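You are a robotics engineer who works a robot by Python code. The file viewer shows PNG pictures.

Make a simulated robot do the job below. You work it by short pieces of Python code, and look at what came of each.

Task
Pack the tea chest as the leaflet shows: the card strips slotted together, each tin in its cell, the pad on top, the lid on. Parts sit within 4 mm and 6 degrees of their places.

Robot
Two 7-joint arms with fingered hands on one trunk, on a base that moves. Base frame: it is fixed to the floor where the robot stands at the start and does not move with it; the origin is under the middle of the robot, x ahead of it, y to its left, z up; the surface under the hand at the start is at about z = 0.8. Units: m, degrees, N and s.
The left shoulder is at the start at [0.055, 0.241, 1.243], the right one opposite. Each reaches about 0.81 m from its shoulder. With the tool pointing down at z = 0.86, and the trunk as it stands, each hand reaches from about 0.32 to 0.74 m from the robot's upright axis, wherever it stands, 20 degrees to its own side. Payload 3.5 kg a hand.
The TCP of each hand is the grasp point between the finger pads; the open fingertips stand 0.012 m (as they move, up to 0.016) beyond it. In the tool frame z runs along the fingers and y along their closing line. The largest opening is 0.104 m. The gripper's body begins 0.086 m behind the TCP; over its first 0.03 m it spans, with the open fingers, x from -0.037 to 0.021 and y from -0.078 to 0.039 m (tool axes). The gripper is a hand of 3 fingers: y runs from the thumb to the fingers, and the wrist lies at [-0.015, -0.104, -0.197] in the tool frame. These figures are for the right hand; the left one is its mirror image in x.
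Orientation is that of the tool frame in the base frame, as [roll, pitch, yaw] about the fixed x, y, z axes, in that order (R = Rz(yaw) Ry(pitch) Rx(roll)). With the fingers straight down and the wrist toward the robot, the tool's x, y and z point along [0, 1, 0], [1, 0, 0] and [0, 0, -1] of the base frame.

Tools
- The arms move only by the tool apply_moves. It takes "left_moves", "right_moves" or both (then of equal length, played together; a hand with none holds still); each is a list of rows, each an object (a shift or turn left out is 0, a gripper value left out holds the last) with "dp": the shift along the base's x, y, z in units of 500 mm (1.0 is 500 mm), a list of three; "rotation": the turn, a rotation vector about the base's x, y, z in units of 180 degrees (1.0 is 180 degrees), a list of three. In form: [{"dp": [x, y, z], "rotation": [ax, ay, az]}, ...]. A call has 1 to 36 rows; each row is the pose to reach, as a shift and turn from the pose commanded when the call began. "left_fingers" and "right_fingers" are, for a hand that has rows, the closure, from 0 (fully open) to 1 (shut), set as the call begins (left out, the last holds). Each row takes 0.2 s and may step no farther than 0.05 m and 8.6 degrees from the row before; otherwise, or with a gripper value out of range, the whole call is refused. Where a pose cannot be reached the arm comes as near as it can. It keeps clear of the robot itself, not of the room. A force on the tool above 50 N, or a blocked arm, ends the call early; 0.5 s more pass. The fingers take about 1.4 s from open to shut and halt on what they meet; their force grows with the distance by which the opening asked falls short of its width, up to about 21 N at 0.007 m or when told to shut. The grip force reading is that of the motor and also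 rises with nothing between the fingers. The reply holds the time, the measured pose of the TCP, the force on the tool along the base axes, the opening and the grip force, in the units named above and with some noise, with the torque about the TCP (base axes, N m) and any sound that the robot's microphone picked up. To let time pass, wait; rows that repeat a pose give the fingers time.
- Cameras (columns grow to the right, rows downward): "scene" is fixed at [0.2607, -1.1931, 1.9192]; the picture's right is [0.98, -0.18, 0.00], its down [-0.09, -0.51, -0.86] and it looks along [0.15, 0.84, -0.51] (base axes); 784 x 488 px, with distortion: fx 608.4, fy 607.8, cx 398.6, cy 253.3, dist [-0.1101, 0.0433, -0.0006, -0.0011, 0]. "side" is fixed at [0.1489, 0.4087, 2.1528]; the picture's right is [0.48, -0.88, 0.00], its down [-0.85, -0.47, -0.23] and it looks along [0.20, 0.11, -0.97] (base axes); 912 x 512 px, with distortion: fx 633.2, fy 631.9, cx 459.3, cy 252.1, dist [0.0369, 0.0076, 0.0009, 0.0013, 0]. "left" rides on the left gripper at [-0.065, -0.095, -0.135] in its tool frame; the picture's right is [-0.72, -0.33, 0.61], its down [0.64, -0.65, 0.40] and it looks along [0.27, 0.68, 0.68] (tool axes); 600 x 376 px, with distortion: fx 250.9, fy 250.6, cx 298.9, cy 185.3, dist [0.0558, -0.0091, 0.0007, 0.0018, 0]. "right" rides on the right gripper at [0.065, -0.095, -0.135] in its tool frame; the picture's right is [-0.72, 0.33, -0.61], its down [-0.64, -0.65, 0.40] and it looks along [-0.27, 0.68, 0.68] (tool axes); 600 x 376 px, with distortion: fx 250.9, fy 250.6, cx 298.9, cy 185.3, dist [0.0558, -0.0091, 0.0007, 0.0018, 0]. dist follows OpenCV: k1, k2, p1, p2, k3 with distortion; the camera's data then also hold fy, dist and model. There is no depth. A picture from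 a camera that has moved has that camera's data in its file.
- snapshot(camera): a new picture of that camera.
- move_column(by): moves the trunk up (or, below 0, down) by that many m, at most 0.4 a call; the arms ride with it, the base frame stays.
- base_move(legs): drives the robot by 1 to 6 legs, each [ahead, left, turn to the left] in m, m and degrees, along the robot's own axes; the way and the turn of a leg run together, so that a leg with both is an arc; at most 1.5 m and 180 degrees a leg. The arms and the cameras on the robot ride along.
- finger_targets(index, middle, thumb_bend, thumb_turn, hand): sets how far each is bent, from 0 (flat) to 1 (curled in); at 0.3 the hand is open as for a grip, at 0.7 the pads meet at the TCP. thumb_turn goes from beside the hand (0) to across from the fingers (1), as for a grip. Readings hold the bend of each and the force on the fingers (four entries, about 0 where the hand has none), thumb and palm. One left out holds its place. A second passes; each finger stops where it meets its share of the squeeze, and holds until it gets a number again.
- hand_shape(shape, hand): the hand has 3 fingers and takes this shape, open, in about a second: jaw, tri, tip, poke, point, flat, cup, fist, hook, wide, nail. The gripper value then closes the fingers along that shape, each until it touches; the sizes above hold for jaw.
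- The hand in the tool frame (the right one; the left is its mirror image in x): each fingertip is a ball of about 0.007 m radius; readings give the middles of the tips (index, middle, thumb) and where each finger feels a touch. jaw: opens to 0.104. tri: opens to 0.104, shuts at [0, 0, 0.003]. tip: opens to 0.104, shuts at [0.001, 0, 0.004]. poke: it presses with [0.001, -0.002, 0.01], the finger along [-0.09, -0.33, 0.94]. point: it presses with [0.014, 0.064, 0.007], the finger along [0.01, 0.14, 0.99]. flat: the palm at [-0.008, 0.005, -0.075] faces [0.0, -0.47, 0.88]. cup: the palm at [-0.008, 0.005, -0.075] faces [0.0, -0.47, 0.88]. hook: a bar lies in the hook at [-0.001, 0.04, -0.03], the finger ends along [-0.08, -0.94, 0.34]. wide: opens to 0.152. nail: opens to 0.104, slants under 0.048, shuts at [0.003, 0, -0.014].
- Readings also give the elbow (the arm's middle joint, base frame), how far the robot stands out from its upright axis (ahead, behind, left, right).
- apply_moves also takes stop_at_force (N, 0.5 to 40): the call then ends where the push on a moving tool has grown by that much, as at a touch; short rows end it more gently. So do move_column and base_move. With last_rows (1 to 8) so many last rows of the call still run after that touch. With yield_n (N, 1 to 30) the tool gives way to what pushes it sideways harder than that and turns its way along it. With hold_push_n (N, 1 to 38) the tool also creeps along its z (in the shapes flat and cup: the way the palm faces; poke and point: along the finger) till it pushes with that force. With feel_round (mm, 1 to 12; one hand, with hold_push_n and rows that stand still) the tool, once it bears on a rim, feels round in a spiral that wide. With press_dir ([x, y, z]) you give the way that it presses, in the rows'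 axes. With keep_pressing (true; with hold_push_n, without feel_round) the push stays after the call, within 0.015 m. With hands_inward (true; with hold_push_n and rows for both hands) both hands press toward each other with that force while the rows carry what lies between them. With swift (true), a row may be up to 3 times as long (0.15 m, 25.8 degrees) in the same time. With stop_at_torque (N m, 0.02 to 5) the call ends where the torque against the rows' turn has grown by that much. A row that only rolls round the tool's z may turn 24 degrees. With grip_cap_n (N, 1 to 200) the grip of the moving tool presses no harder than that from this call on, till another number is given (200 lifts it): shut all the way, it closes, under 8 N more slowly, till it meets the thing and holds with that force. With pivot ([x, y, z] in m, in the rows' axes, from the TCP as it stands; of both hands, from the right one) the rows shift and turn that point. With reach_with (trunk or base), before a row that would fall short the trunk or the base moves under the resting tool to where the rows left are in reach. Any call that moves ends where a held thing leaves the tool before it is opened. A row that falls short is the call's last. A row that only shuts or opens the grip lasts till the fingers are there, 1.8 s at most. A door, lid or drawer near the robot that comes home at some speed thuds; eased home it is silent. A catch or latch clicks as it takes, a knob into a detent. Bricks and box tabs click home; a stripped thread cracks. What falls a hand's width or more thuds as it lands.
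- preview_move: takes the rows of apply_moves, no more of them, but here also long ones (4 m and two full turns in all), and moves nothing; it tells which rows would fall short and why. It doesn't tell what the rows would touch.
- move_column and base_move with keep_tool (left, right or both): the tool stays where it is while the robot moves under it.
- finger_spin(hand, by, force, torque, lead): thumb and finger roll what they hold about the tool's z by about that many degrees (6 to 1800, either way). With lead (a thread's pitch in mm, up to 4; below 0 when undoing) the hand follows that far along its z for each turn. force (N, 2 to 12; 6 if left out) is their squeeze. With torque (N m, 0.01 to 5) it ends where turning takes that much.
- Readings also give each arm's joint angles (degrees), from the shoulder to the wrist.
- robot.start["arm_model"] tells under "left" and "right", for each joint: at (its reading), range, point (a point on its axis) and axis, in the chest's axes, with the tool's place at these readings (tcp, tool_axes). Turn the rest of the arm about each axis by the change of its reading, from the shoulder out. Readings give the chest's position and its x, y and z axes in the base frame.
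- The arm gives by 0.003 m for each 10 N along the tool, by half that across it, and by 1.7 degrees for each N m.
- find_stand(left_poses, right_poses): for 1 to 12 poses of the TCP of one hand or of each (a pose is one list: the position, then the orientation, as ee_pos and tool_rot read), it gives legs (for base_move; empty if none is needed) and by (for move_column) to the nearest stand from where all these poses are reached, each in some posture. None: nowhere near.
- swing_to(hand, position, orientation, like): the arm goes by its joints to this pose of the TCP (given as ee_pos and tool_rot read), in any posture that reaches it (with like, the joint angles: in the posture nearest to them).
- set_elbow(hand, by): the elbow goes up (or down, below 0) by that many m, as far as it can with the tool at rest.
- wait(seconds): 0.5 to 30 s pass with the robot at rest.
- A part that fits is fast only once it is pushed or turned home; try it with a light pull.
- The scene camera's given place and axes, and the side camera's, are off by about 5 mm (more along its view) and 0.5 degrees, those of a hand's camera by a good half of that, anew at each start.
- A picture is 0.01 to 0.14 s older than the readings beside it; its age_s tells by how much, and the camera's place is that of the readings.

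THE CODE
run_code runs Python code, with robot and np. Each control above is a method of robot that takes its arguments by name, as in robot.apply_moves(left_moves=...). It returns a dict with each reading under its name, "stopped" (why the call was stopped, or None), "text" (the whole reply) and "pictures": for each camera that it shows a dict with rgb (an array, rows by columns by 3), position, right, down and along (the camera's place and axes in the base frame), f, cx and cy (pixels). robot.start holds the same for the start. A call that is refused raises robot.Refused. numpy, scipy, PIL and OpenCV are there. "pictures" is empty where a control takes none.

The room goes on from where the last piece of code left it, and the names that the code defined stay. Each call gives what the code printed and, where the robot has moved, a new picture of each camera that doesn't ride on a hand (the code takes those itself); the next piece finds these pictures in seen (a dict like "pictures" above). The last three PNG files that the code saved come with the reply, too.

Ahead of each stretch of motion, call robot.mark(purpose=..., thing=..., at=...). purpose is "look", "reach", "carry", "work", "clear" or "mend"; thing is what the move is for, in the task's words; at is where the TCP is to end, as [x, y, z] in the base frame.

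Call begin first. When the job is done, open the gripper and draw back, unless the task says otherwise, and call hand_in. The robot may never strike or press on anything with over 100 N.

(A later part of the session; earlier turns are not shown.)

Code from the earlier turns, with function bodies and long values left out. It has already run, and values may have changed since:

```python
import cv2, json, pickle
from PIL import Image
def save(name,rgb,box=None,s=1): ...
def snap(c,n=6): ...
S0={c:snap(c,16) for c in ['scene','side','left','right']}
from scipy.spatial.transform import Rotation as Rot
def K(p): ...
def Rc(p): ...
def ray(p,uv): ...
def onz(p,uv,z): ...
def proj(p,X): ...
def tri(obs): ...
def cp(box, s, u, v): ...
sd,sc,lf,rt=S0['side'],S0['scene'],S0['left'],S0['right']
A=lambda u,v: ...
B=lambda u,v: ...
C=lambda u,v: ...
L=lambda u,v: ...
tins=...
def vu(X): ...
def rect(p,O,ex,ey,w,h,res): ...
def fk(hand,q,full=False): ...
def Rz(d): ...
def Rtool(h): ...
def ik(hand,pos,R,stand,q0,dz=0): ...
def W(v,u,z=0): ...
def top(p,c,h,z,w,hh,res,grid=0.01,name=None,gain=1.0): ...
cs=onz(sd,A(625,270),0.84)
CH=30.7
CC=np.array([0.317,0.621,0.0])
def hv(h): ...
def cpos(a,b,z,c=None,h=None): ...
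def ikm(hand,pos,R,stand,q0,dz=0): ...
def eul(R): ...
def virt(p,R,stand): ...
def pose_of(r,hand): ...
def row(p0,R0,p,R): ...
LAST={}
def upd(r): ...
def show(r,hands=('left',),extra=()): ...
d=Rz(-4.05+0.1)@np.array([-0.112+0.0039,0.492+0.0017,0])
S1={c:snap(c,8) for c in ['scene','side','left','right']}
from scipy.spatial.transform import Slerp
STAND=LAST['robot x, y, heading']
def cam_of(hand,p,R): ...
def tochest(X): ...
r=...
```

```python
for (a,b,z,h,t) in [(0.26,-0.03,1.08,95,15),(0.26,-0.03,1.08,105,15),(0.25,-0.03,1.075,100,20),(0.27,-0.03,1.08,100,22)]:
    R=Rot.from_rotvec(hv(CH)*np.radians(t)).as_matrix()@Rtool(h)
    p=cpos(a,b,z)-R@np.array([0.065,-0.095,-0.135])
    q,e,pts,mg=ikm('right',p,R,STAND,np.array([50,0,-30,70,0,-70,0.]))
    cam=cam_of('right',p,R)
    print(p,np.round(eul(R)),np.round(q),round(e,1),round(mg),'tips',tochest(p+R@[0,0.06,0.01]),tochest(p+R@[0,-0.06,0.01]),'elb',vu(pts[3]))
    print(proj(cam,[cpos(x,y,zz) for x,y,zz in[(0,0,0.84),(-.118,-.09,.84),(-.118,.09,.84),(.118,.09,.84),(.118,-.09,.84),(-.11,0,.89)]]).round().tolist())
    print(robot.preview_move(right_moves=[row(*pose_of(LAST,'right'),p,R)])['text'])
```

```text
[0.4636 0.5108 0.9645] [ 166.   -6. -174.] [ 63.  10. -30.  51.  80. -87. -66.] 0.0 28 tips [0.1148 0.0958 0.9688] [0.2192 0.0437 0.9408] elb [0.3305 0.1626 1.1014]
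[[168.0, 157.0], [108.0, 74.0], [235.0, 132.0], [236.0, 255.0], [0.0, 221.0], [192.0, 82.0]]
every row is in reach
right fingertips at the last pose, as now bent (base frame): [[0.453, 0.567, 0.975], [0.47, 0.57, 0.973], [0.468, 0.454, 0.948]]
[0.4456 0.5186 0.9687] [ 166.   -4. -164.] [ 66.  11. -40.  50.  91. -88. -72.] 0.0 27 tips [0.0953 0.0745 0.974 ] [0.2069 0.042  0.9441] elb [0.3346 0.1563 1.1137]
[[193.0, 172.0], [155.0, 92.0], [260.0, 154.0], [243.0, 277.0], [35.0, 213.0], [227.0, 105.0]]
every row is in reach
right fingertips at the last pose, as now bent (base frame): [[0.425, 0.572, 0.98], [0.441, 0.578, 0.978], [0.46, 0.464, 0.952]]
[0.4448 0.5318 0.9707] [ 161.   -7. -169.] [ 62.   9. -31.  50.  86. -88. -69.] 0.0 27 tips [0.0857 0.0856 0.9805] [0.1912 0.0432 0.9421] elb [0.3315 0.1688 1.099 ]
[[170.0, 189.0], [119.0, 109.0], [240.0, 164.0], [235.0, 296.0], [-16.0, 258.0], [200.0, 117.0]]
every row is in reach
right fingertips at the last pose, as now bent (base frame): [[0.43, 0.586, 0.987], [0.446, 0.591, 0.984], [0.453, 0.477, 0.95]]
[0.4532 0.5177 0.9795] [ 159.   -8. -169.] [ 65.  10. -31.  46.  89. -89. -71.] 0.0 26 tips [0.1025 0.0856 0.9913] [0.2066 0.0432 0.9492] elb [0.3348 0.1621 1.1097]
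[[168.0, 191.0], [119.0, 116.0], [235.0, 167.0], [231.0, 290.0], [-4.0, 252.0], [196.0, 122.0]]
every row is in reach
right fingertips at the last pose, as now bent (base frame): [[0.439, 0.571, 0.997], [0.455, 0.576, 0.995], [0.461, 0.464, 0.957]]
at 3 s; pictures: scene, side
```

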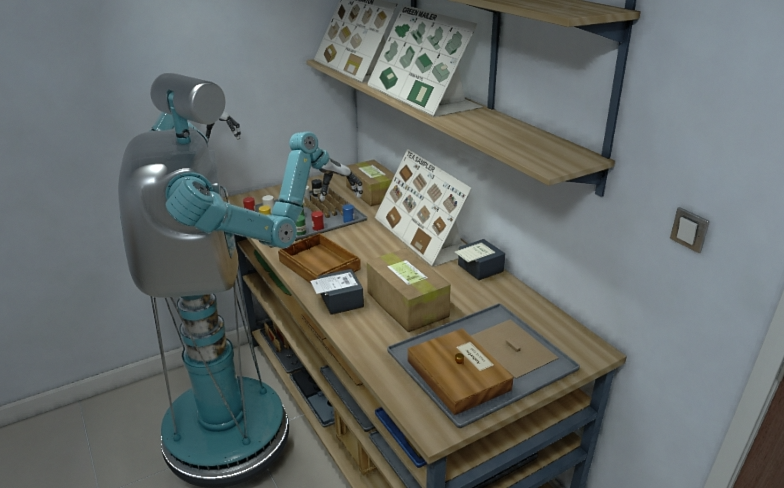

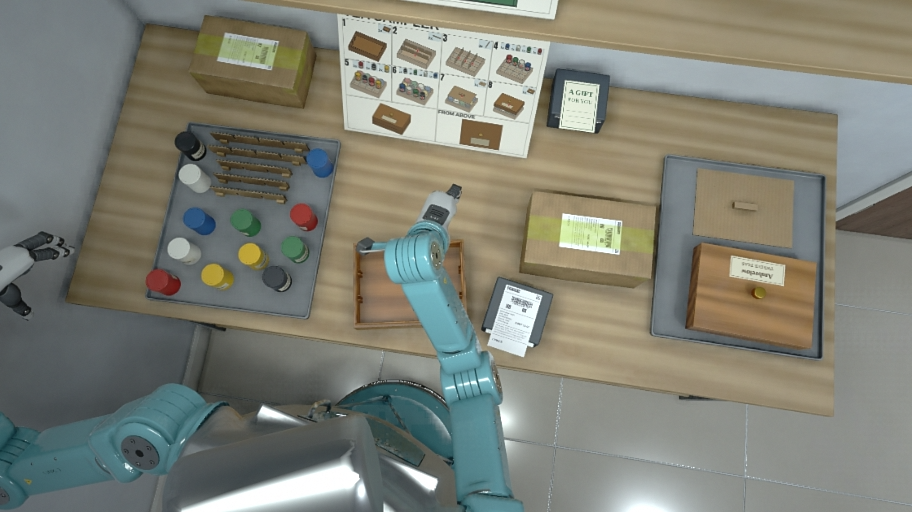

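```python
def dense(p0,R0,wps,blend=0.04):
    """polyline with rounded corners; wps: list of (p,R). returns dense positions, rotations"""
    ps=[np.array(p0,float)]+[np.array(w[0],float) for w in wps]
    Rs=[R0]
    for w in wps: Rs.append(w[1] if w[1] is not None else Rs[-1])
    n=len(ps)-1; sl=Slerp(np.arange(n+1),Rot.from_matrix(np.array(Rs)))
    L=[max(np.linalg.norm(ps[i+1]-ps[i]),1e-6) for i in range(n)]
    lin=lambda s: ps[min(int(s),n-1)]+(ps[min(int(s),n-1)+1]-ps[min(int(s),n-1)])*(s-min(int(s),n-1))
    S=[];Pp=[];s0=0
    for i in range(n):
        if i<n-1:
            bl=blend[i] if hasattr(blend,'__len__') else blend
            fa=min(bl/L[i],0.5); fb=min(bl/L[i+1],0.5); s1=i+1-fa
        else: s1=n
        for s in np.linspace(s0,s1,60,endpoint=(i==n-1)): S.append(s);Pp.append(lin(s))
        if i<n-1:
            a,b,c=lin(s1),ps[i+1],lin(i+1+fb)
            for t in np.linspace(0,1,40,endpoint=False):
                Pp.append((1-t)**2*a+2*t*(1-t)*b+t*t*c); S.append((1-t)**2*s1+2*t*(1-t)*(i+1)+t*t*(i+1+fb))
            s0=i+1+fb
    return np.array(Pp),np.array(S),sl
def plan(p0,R0,wps,step=0.042,astep=7.5,blend=0.04,n=None,e0=2,e1=3):
    Pp,S,sl=dense(p0,R0,wps,blend); Rr=sl(np.clip(S,0,len(wps)))
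    dl=np.linalg.norm(np.diff(Pp,axis=0),axis=1)/step; da=np.degrees((Rr[1:]*Rr[:-1].inv()).magnitude())/astep
    c=np.r_[0,np.cumsum(np.maximum(np.maximum(dl,da),1e-9))]
    def prof(N): return np.array([min(1,(i+1)/(e0+0.5),(N-i)/(e1+0.5)) for i in range(N)])
    if n is None:
        n=1
        while prof(n).sum()<c[-1]: n+=1
    w=prof(n); cs_=np.cumsum(w)/w.sum()*c[-1]
    out=[]
    for x in cs_:
        p=np.array([np.interp(x,c,Pp[:,k]) for k in range(3)]); s=np.interp(x,c,S)
        out.append((p,sl(min(max(s,0),len(wps))).as_matrix()))
    return out
CMD={}
def go(left=None,right=None,hold=0,preview=False,start=None,pk={},**kw):
    plans={}
    for h,w in(('left',left),('right',right)):
        if w is not None: plans[h]=(start[h] if start and h in start else pose_of(LAST,h),w)
    n=max(len(plan(*s,w,**pk)) for s,w in plans.values())
    args={}
    for h,(s,w) in plans.items():
        pl=plan(*s,w,**{**pk,'n':pk.get('n',n)}); pl+= [pl[-1]]*hold
        args[h+'_moves']=[row(*s,p,R) for p,R in pl]
    if preview:
        print(n,'rows',robot.preview_move(**args)['text']); return
    r=upd(robot.apply_moves(**args,**kw))
    for h,(s,w) in plans.items(): CMD[h]=(np.array(w[-1][0]),[x[1] for x in [s]+list(w) if x[1] is not None][-1])
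    return r
def mark(purpose,thing,at): robot.mark(purpose=purpose,thing=thing,at=[round(float(x),4) for x in at])
VIEWS={'S0':S0,'S1':S1}; S0['r']={k:v for k,v in robot.start.items() if k!='pictures'}
def shots(name,cams=('left','right','side','scene'),n=8):
    S={c:snap(c,n) for c in cams}; S['r']=dict(LAST); VIEWS[name]=S; return S
RP_R=Rot.from_rotvec(hv(CH)*np.radians(15)).as_matrix()@Rtool(93)
RP_p=cpos(0.275,-0.03,1.085)-RP_R@np.array([0.065,-0.095,-0.135])
SH=21.6
L1=cpos(-0.006,0.060,0.84,cs,20.8)
pre=L1+hv(SH-90)*0.02; pre[2]=0.895
print(pre,RP_p)
lw=[(pre+np.array([-0.02,0,0.06]),Rtool(SH)),(pre,Rtool(SH))]
rw=[(RP_p+np.array([0,0,0.03]),RP_R),(RP_p,RP_R)]
go(left=lw,right=rw,preview=True)
```

```text
[0.4444 1.0609 0.895 ] [0.4746 0.496  0.9685]
15 rows left hand would fall short: row 14, 15 (row 14: joint 1 at its end (1 is at the shoulder); short by 0.009 m and 0.0 degrees; another posture of the arm reaches the last pose; with reach_with the robot looks for a place from which the rows are in reach)
left fingertips at the last pose, as now bent (base frame): [[0.501, 1.078, 0.892], [0.496, 1.094, 0.891], [0.39, 1.04, 0.893]]
right fingertips at the last pose, as now bent (base frame): [[0.466, 0.553, 0.979], [0.483, 0.555, 0.976], [0.477, 0.439, 0.953]]
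at 3 s; pictures: scene, side
```

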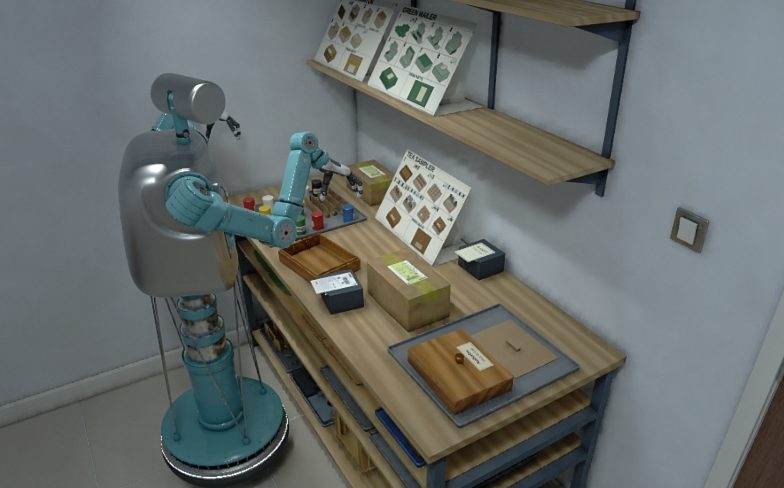

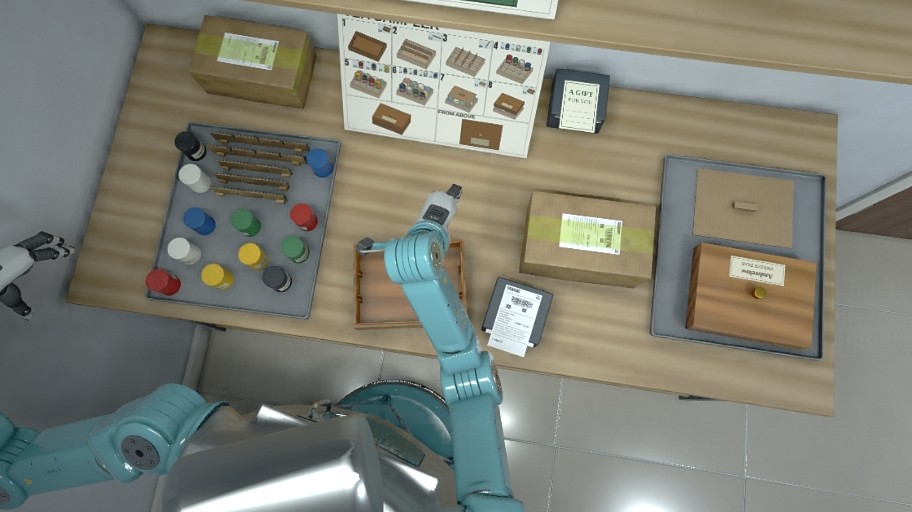

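```python
def chest_frame(): return np.array(LAST['chest position']),np.array(LAST['chest axes']).T
def fkw(hand,q):
    c,Ca=chest_frame(); T,Rt,pts=fk(hand,q,True); return Ca@T+c,Ca@Rt,(Ca@pts.T).T+c
tgt=pre.copy(); tgt[2]=0.95; tgt-=hv(SH)*0.01
q1,e,pts,mg=ikm('left',tgt,Rtool(SH),STAND,np.array([45,20,0,60,0,-60,0.]))
print(q1,e,mg)
qa=np.array(LAST['left_joint angles'])
for s in np.linspace(0,1,11):
    T,Rt,pts=fkw('left',qa+(q1-qa)*s)
    print(round(s,1),vu(T).round(3),'z axis',Rt[:,2].round(2),'elbow',vu(pts[3]).round(2),'wrist',vu(pts[5]).round(2))
```

```text
[ 45.3838  26.1169  10.0646  70.6854  16.9052 -78.0185  -4.1586] 0.0008810052413240959 36.98146284670591
0.0 [0.38  1.027 1.119] z axis [-0.  0. -1.] elbow [0.09 0.99 1.12] wrist [0.28 1.07 1.32]
0.1 [0.403 1.042 1.081] z axis [ 0.05 -0.08 -1.  ] elbow [0.11 0.98 1.09] wrist [0.3  1.09 1.27]
0.2 [0.432 1.048 1.039] z axis [ 0.1  -0.15 -0.98] elbow [0.14 0.96 1.06] wrist [0.32 1.1  1.23]
0.3 [0.466 1.043 0.997] z axis [ 0.12 -0.21 -0.97] elbow [0.16 0.95 1.04] wrist [0.35 1.1  1.18]
0.4 [0.505 1.027 0.958] z axis [ 0.12 -0.26 -0.96] elbow [0.2  0.93 1.02] wrist [0.39 1.09 1.14]
0.5 [0.548 1.002 0.927] z axis [ 0.11 -0.29 -0.95] elbow [0.23 0.92 1.01] wrist [0.44 1.07 1.11]
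0.6 [0.594 0.971 0.906] z axis [ 0.09 -0.3  -0.95] elbow [0.27 0.9  1.  ] wrist [0.49 1.03 1.1 ]
0.7 [0.642 0.935 0.896] z axis [ 0.06 -0.28 -0.96] elbow [0.31 0.88 1.01] wrist [0.55 0.99 1.09]
0.8 [0.689 0.898 0.9  ] z axis [ 0.03 -0.22 -0.97] elbow [0.34 0.86 1.01] wrist [0.59 0.95 1.1 ]
0.9 [0.735 0.863 0.917] z axis [ 0.   -0.13 -0.99] elbow [0.38 0.83 1.03] wrist [0.64 0.9  1.12]
1.0 [0.779 0.831 0.949] z axis [-0.  0. -1.] elbow [0.41 0.81 1.05] wrist [0.67 0.84 1.15]
at 3 s; pictures: none, as the robot has not moved
```

```python
tgt=pre-hv(SH)*0.06; tgt[2]=1.0
q1,e,pts,mg=ikm('left',tgt,Rtool(SH),STAND,np.array([40,25,0,80,0,-80,0.]))
print(q1,e,mg,[round(fkw('left',qa+(q1-qa)*s)[0][2],3) for s in np.linspace(0,1,11)])
mark('reach','long card strip',tgt)
r=upd(robot.swing_to(hand='left',position=list(map(float,tgt)),orientation=eul(Rtool(SH)),like=list(map(float,q1))))
show(r,('left','right'),('chest','robot','trunk'))
S=shots('S2')
save('b.png',S['left']['rgb'],None,2)
lw=[(pre+np.array([-0.005,0,0.03]),Rtool(SH)),(pre,Rtool(SH))]
go(left=lw,right=rw,preview=True)
```

```text
[ 38.6017  33.5298   7.7513  89.9831  25.0909 -90.1244   5.0384] 0.0007412380294796649 24.87558636482933 [np.float64(1.119), np.float64(1.084), np.float64(1.048), np.float64(1.016), np.float64(0.989), np.float64(0.968), np.float64(0.956), np.float64(0.952), np.float64(0.958), np.float64(0.973), np.float64(0.999)]
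t 6.3 stopped: None
  left [0.3881, 1.038, 0.9994] [179.8, -0.1, 111.5] F [-0.8, 0.0, -0.7] T [0.01, 0.01, -0.01] w 0.1036 gf 0.0 ff [0.1, 0.0, 0.0, 0.1, 0.1, 0.0]
   q [39.3, 33.9, 7.1, 88.9, 25.3, -89.4, 5.0] elb [0.0586, 0.9398, 1.0511]
  right [0.3891, 0.5932, 1.0727] [180.0, 0.0, 97.2] F [0.7, 0.6, 0.2] T [0.0, 0.02, -0.03] w 0.1036 gf 0.0 ff [0.1, 0.0, 0.0, 0.0, 0.0, 0.1]
   q [51.5, -18.7, -32.9, 97.5, -11.7, -114.8, 31.0] elb [0.1834, 0.4096, 1.0653]
  # trunk travel left (down, up): [-0.339, 0.415]
  # robot x, y, heading: [-0.1055, 0.5023, 7.2]
  # chest position: [-0.0688, 0.5072, 1.2432]
  # chest axes: [[0.9873, 0.1245, -0.0988], [-0.1251, 0.9921, -0.0001], [0.098, 0.0124, 0.9951]]
15 rows every row is in reach
left fingertips at the last pose, as now bent (base frame): [[0.501, 1.078, 0.892], [0.496, 1.094, 0.891], [0.39, 1.04, 0.894]]
right fingertips at the last pose, as now bent (base frame): [[0.467, 0.552, 0.981], [0.483, 0.554, 0.978], [0.477, 0.438, 0.954]]
at 6 s; pictures: scene, side, b.png
```

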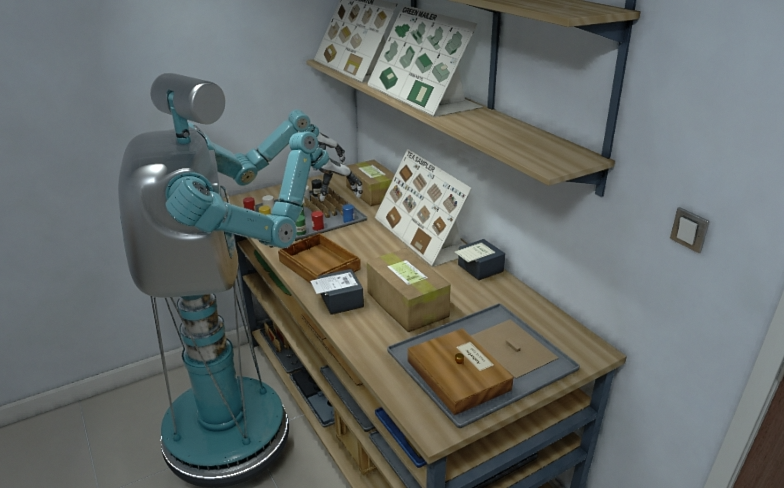

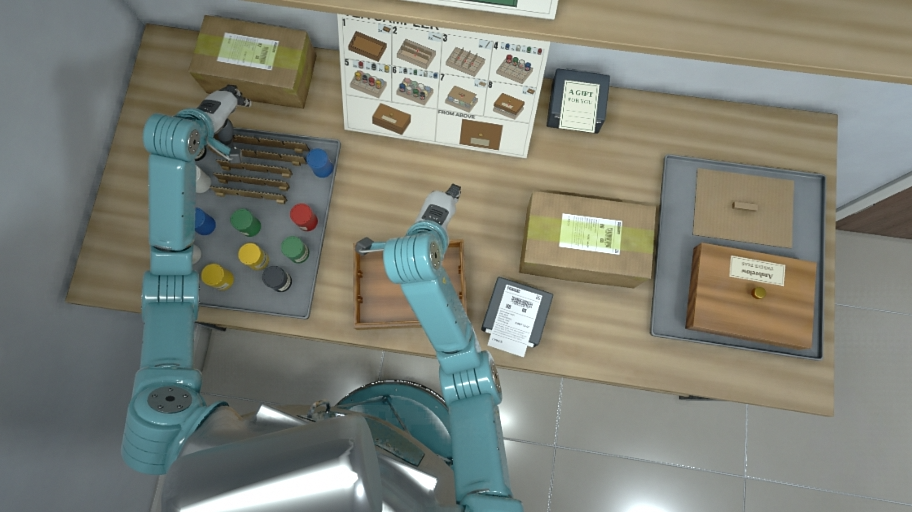

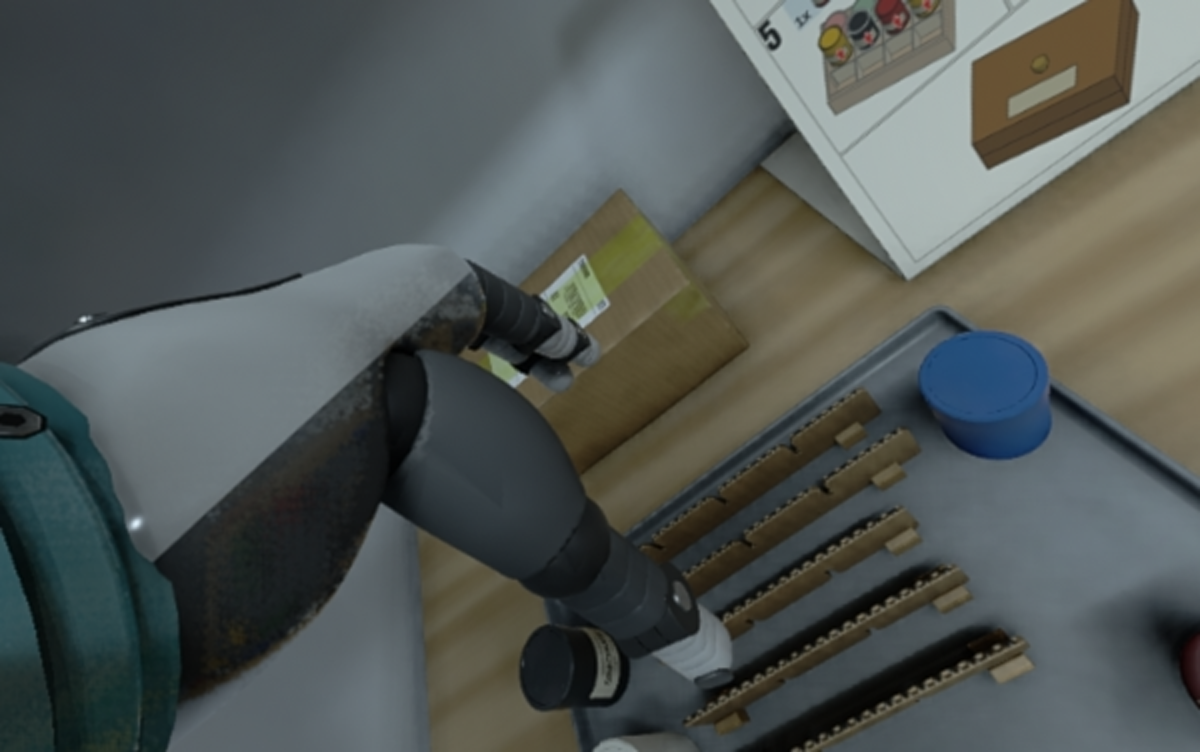

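```python
mark('reach','long card strip',pre)
r=go(left=lw,right=rw,left_fingers=0.87)
show(r,('left','right'),('chest','robot','trunk','left_fingertips','left_bend'))
S=shots('S3')
save('b.png',S['left']['rgb'],None,2)
save('c.png',S['right']['rgb'],None,2)
```

```text
t 9.9 stopped: None
  left [0.4427, 1.0625, 0.8952] [-180.0, 0.0, 111.6] F [0.1, -0.2, -0.5] T [0.02, 0.0, -0.02] w 0.0138 gf 0.1 ff [0.1, 0.1, 0.0, 0.0, 0.0, 0.0]
   q [45.4, 28.8, 2.2, 59.1, 22.1, -65.5, -2.2] elb [0.0908, 0.9139, 1.0595]
  right [0.4746, 0.4951, 0.9693] [166.6, -6.9, -176.3] F [0.4, -0.7, -0.1] T [0.02, 0.02, 0.02] w 0.1038 gf 0.1 ff [0.0, 0.0, 0.0, 0.0, 0.1, 0.0]
   q [64.6, 9.4, -27.3, 46.4, 77.9, -88.5, -66.7] elb [0.2564, 0.2711, 1.1143]
  # left_bend: [0.66, 0.64, 0.65, 1.0]
  # left_fingertips: [[-0.006, 0.0122, 0.0029], [0.0112, 0.0144, 0.0036], [-0.0006, -0.0153, 0.0042]]
  # left joints allow a turn about the tool's z of: [40.0, -70.0]
  # right joints allow a turn about the tool's z of: [180.0, -10.0]
  # trunk travel left (down, up): [-0.339, 0.415]
  # robot x, y, heading: [-0.1055, 0.5023, 7.2]
  # chest position: [-0.0708, 0.5079, 1.2441]
  # chest axes: [[0.9874, 0.1245, -0.098], [-0.1251, 0.9921, 0.0001], [0.0972, 0.0122, 0.9952]]
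at 10 s; pictures: scene, side, b.png, c.png
```

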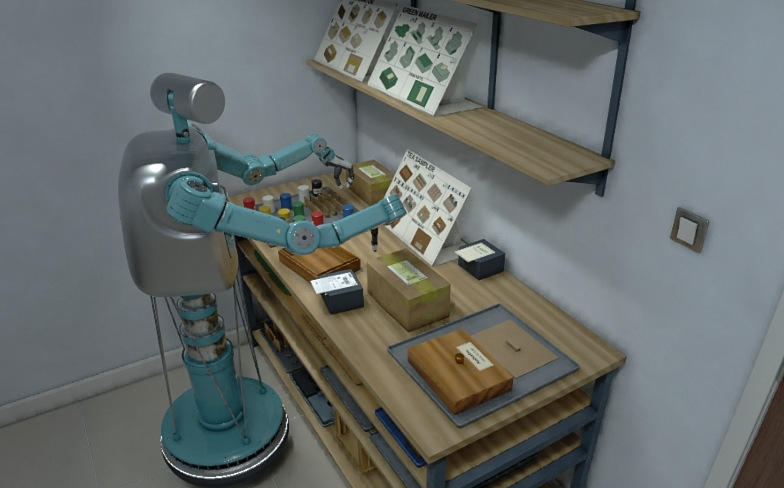

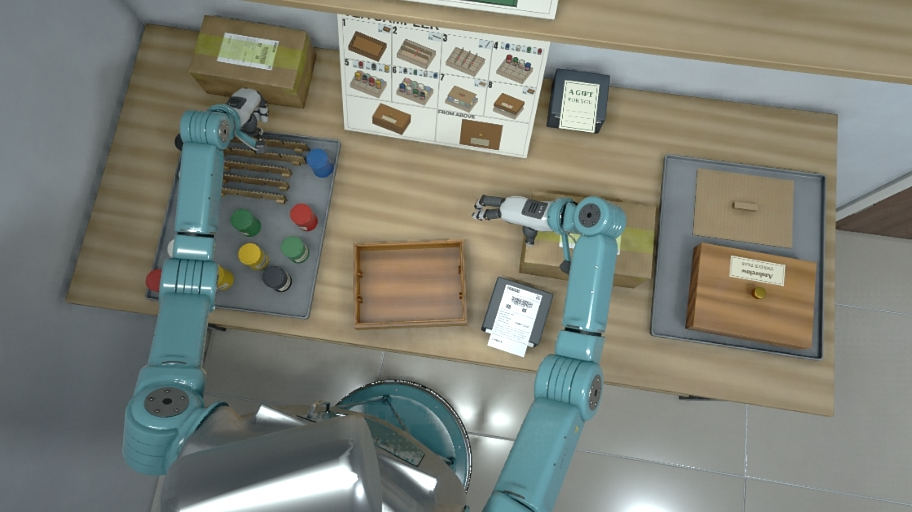

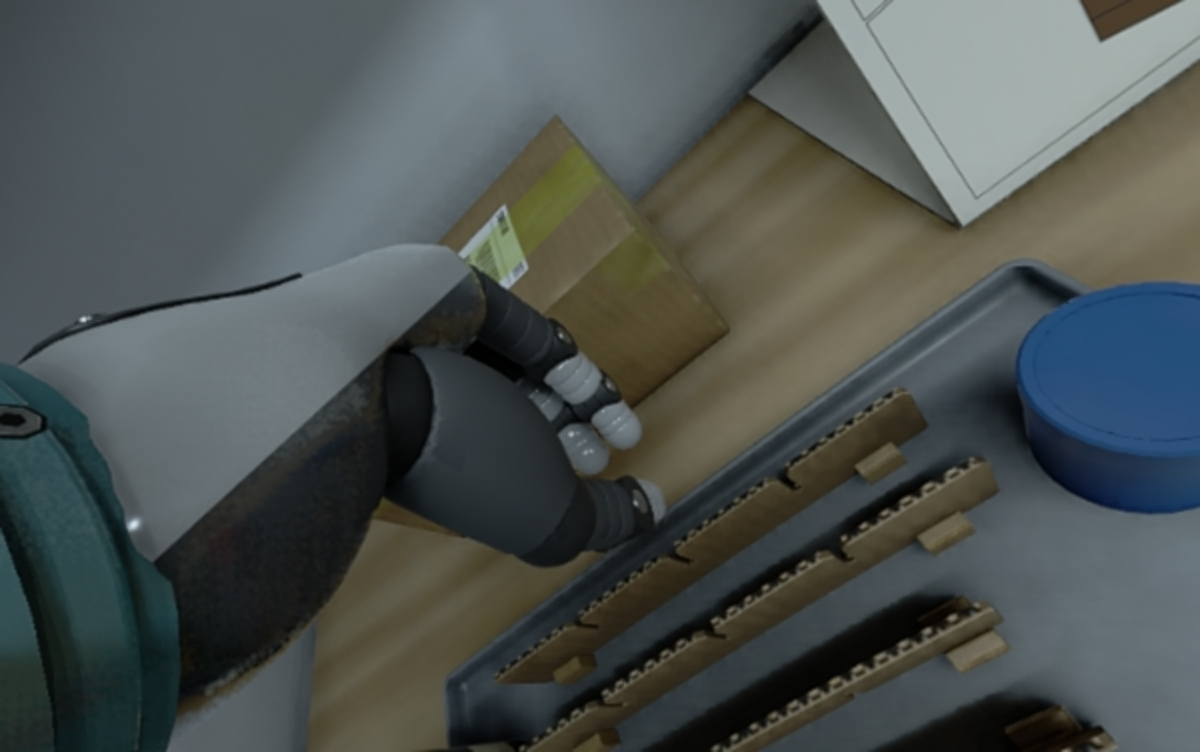

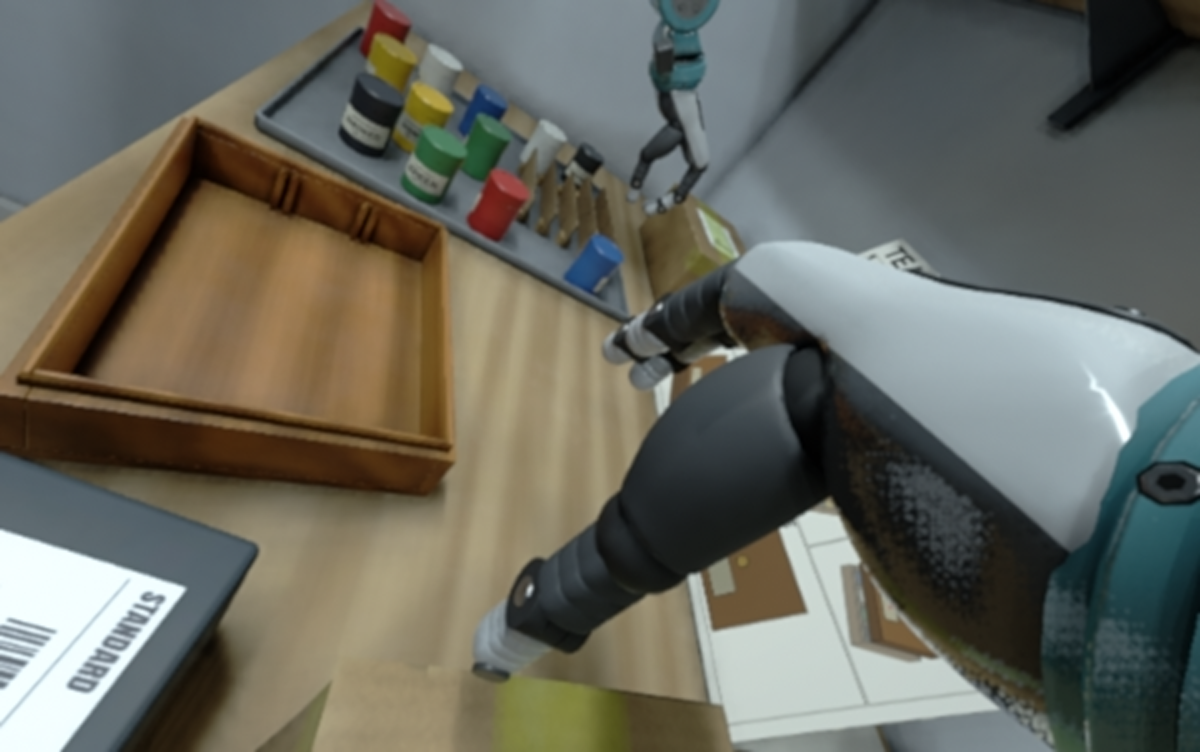

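```python
from scipy.ndimage import map_coordinates, gaussian_filter
PR={}  # name -> [value, prior mean, prior sd]
def addp(n,v,sd_): PR[n]=[float(v),float(v),float(sd_)]
for c,(st,sr) in {'side':(0.006,0.5),'scene':(0.006,0.5),'left':(0.003,0.3),'right':(0.003,0.3)}.items():
    for k in 'xyz': addp(c+'_t'+k,0,st*(1.6 if k=='z' else 1)); addp(c+'_r'+k,0,sr)
def V(): return {k:v[0] for k,v in PR.items()}
def cal(p,c,v=None,key=None):
    v=v or V(); R=Rc(p); d=dict(p)
    t=np.array([v[c+'_t'+k] for k in 'xyz']); rr=np.array([v[c+'_r'+k] for k in 'xyz'])
    if key is not None and key+'_tx' in v:
        t=t+np.array([v[key+'_t'+k] for k in 'xyz']); rr=rr+np.array([v[key+'_r'+k] for k in 'xyz'])
    d['position']=p['position']+R.T@t
    M=cv2.Rodrigues(np.radians(rr))[0].T@R
    d['right'],d['down'],d['along']=M; return d
for k,(a,c_,l) in tins.items():
    X=tri([(sd,A(*a)),(sc,C(*c_))])[0]; addp(k+'x',X[0],0.05); addp(k+'y',X[1],0.05)
addp('tin_top',0.861,0.02); addp('tin_bot',0.803,0.02); addp('tin_r',0.023,0.005); addp('tin_rb',0.0225,0.005)
addp('cx',0.317,0.05); addp('cy',0.621,0.05); addp('ch',30.7,5); addp('ca',0.118,0.01); addp('cb',0.090,0.01); addp('cz',0.836,0.02); addp('tz',0.8,0.02)
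addp('cia',0.110,0.01); addp('cib',0.082,0.01); addp('ciz',0.842,0.02); addp('cfz',0.805,0.02)
def hand_mask(hand):
    m=np.zeros((376,600),np.uint8)
    poly=np.array([[0,170],[40,150],[150,128],[215,115],[245,125],[290,155],[328,205],[340,255],[345,280],[375,320],[375,352],[340,352],[250,295],[195,265],[150,335],[95,360],[95,376],[0,376]])
    if hand=='right': poly=np.array([[600,170],[560,150],[450,128],[385,115],[355,125],[295,165],[297,200],[305,240],[255,280],[228,315],[228,348],[262,348],[350,295],[410,262],[450,325],[515,365],[515,376],[600,376]])
    cv2.fillPoly(m,[poly],1); return m
HM={h:hand_mask(h) for h in('left','right')}
def tin_pts(v,k,cam,spec):
    # spec: rows (kind, param): 0 top far arc, 1 bottom near arc, 2/3 sides
    c0=np.array([v[k+'x'],v[k+'y']]); d=c0-cam['position'][:2]; D=np.linalg.norm(d); a0=np.arctan2(d[1],d[0]); ta=np.arccos(-min(v['tin_r']/D,0.99))
    kind,t=spec[:,0],spec[:,1]
    ang=np.where(kind==0,a0+t*ta,np.where(kind==1,a0+np.pi+t*(np.pi-ta),np.where(kind==2,a0+ta,a0-ta)))
    z=np.where(kind==0,v['tin_top'],np.where(kind==1,v['tin_bot'],v['tin_bot']+t*(v['tin_top']-v['tin_bot'])))
    r_=np.where(kind==0,v['tin_r'],v['tin_rb'])
    return np.c_[c0[0]+r_*np.cos(ang),c0[1]+r_*np.sin(ang),z]
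TSPEC=np.array([[0,t] for t in np.linspace(-0.95,0.95,16)]+[[1,t] for t in np.linspace(-0.8,0.8,8)]+[[kk,t] for kk in(2,3) for t in np.linspace(0.15,0.7,3)])
def occluded(cam,X,v,skip=None):
    o=cam['position']; occ=np.zeros(len(X),bool)
    for k in tins:
        if k==skip: continue
        c0=np.array([v[k+'x'],v[k+'y']])
        for z in np.linspace(v['tin_bot'],v['tin_top']+0.003,12):
            t=(z-o[2])/(X[:,2]-o[2]); q=o[:2]+(X[:,:2]-o[:2])*t[:,None]
            occ|=(t<1.06)&(np.linalg.norm(q-c0,axis=1)<v['tin_r']+0.004)
    return occ
def find_edges(img,uv,nrm,w,tw=1.0):
    s=np.arange(-w-1,w+1.01,0.25); tg=np.c_[-nrm[:,1],nrm[:,0]]
    prof=0
    for o in(-tw,0,tw):
        P_=uv[:,None,:]+nrm[:,None,:]*s[None,:,None]+tg[:,None,:]*o
        prof=prof+np.stack([map_coordinates(img[...,c],[P_[...,1],P_[...,0]],order=1,mode='nearest') for c in range(3)],-1)/3
    g=np.linalg.norm(prof[:,4:]-prof[:,:-4],axis=2); ss=s[2:-2]
    i=np.argmax(g*np.exp(-0.5*(ss/(w*1.2))**2),axis=1); off=np.zeros(len(uv)); mag=g[np.arange(len(uv)),i]; ok=np.ones(len(uv),bool)
    for j in range(len(uv)):
        if i[j]<2 or i[j]>len(ss)-3: ok[j]=False; continue
        lo,hi=max(0,i[j]-5),min(len(ss),i[j]+6); ww=np.maximum(g[j,lo:hi]-0.6*g[j,lo:hi].max(),0); off[j]=(ww*ss[lo:hi]).sum()/max(ww.sum(),1e-9)
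    return off,mag,ok
def cX(v,a,b,z): return np.array([v['cx'],v['cy'],0])+hv(v['ch']-90)*a+hv(v['ch'])*b+np.array([0,0,z])
def chest_edge(v,kind,side):
    a,b,z={'ob':(v['ca'],v['cb'],v['tz']),'ot':(v['ca'],v['cb'],v['cz']),'it':(v['cia'],v['cib'],v['ciz']),'fl':(v['cia'],v['cib'],v['cfz'])}[kind]
    e={'F':((-a,-b),(a,-b)),'B':((-a,b),(a,b)),'L':((-a,-b),(-a,b)),'R':((a,-b),(a,b))}[side]
    return cX(v,*e[0],z),cX(v,*e[1],z)
def overlay(cam,segs,box,s,name,pts=None,gain=1.0,col=(0,255,255)):
    im=cv2.resize(np.clip(cam['rgbf'][box[1]:box[3],box[0]:box[2]]*gain,0,255).astype(np.uint8),None,fx=s,fy=s,interpolation=cv2.INTER_CUBIC)
    for a,b in segs:
        uv=proj(cam,np.linspace(a,b,24)); q=(uv-np.array(box[:2])+0.5)*s-0.5
        for x in q: cv2.circle(im,(int(round(x[0])),int(round(x[1]))),1,col,-1)
    if pts is not None:
        for x in (np.atleast_2d(pts)-np.array(box[:2])+0.5)*s-0.5: cv2.circle(im,(int(round(x[0])),int(round(x[1]))),2,(255,0,255),-1)
    if name: Image.fromarray(im).save(name)
    return im
v=V(); segs=[chest_edge(v,k,s_) for k in('ob','ot','it','fl') for s_ in 'FBLR']
overlay(VIEWS['S3']['right'],[],(0,45,250,260),5,'a.png',gain=1.3)
overlay(VIEWS['S1']['right'],[],(0,215,250,376),5,'b.png',gain=1.3)
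overlay(VIEWS['S3']['left'],[],(230,180,540,376),4,'c.png',gain=1.8)
```

```text
at 10 s; pictures: a.png, b.png, c.png
```

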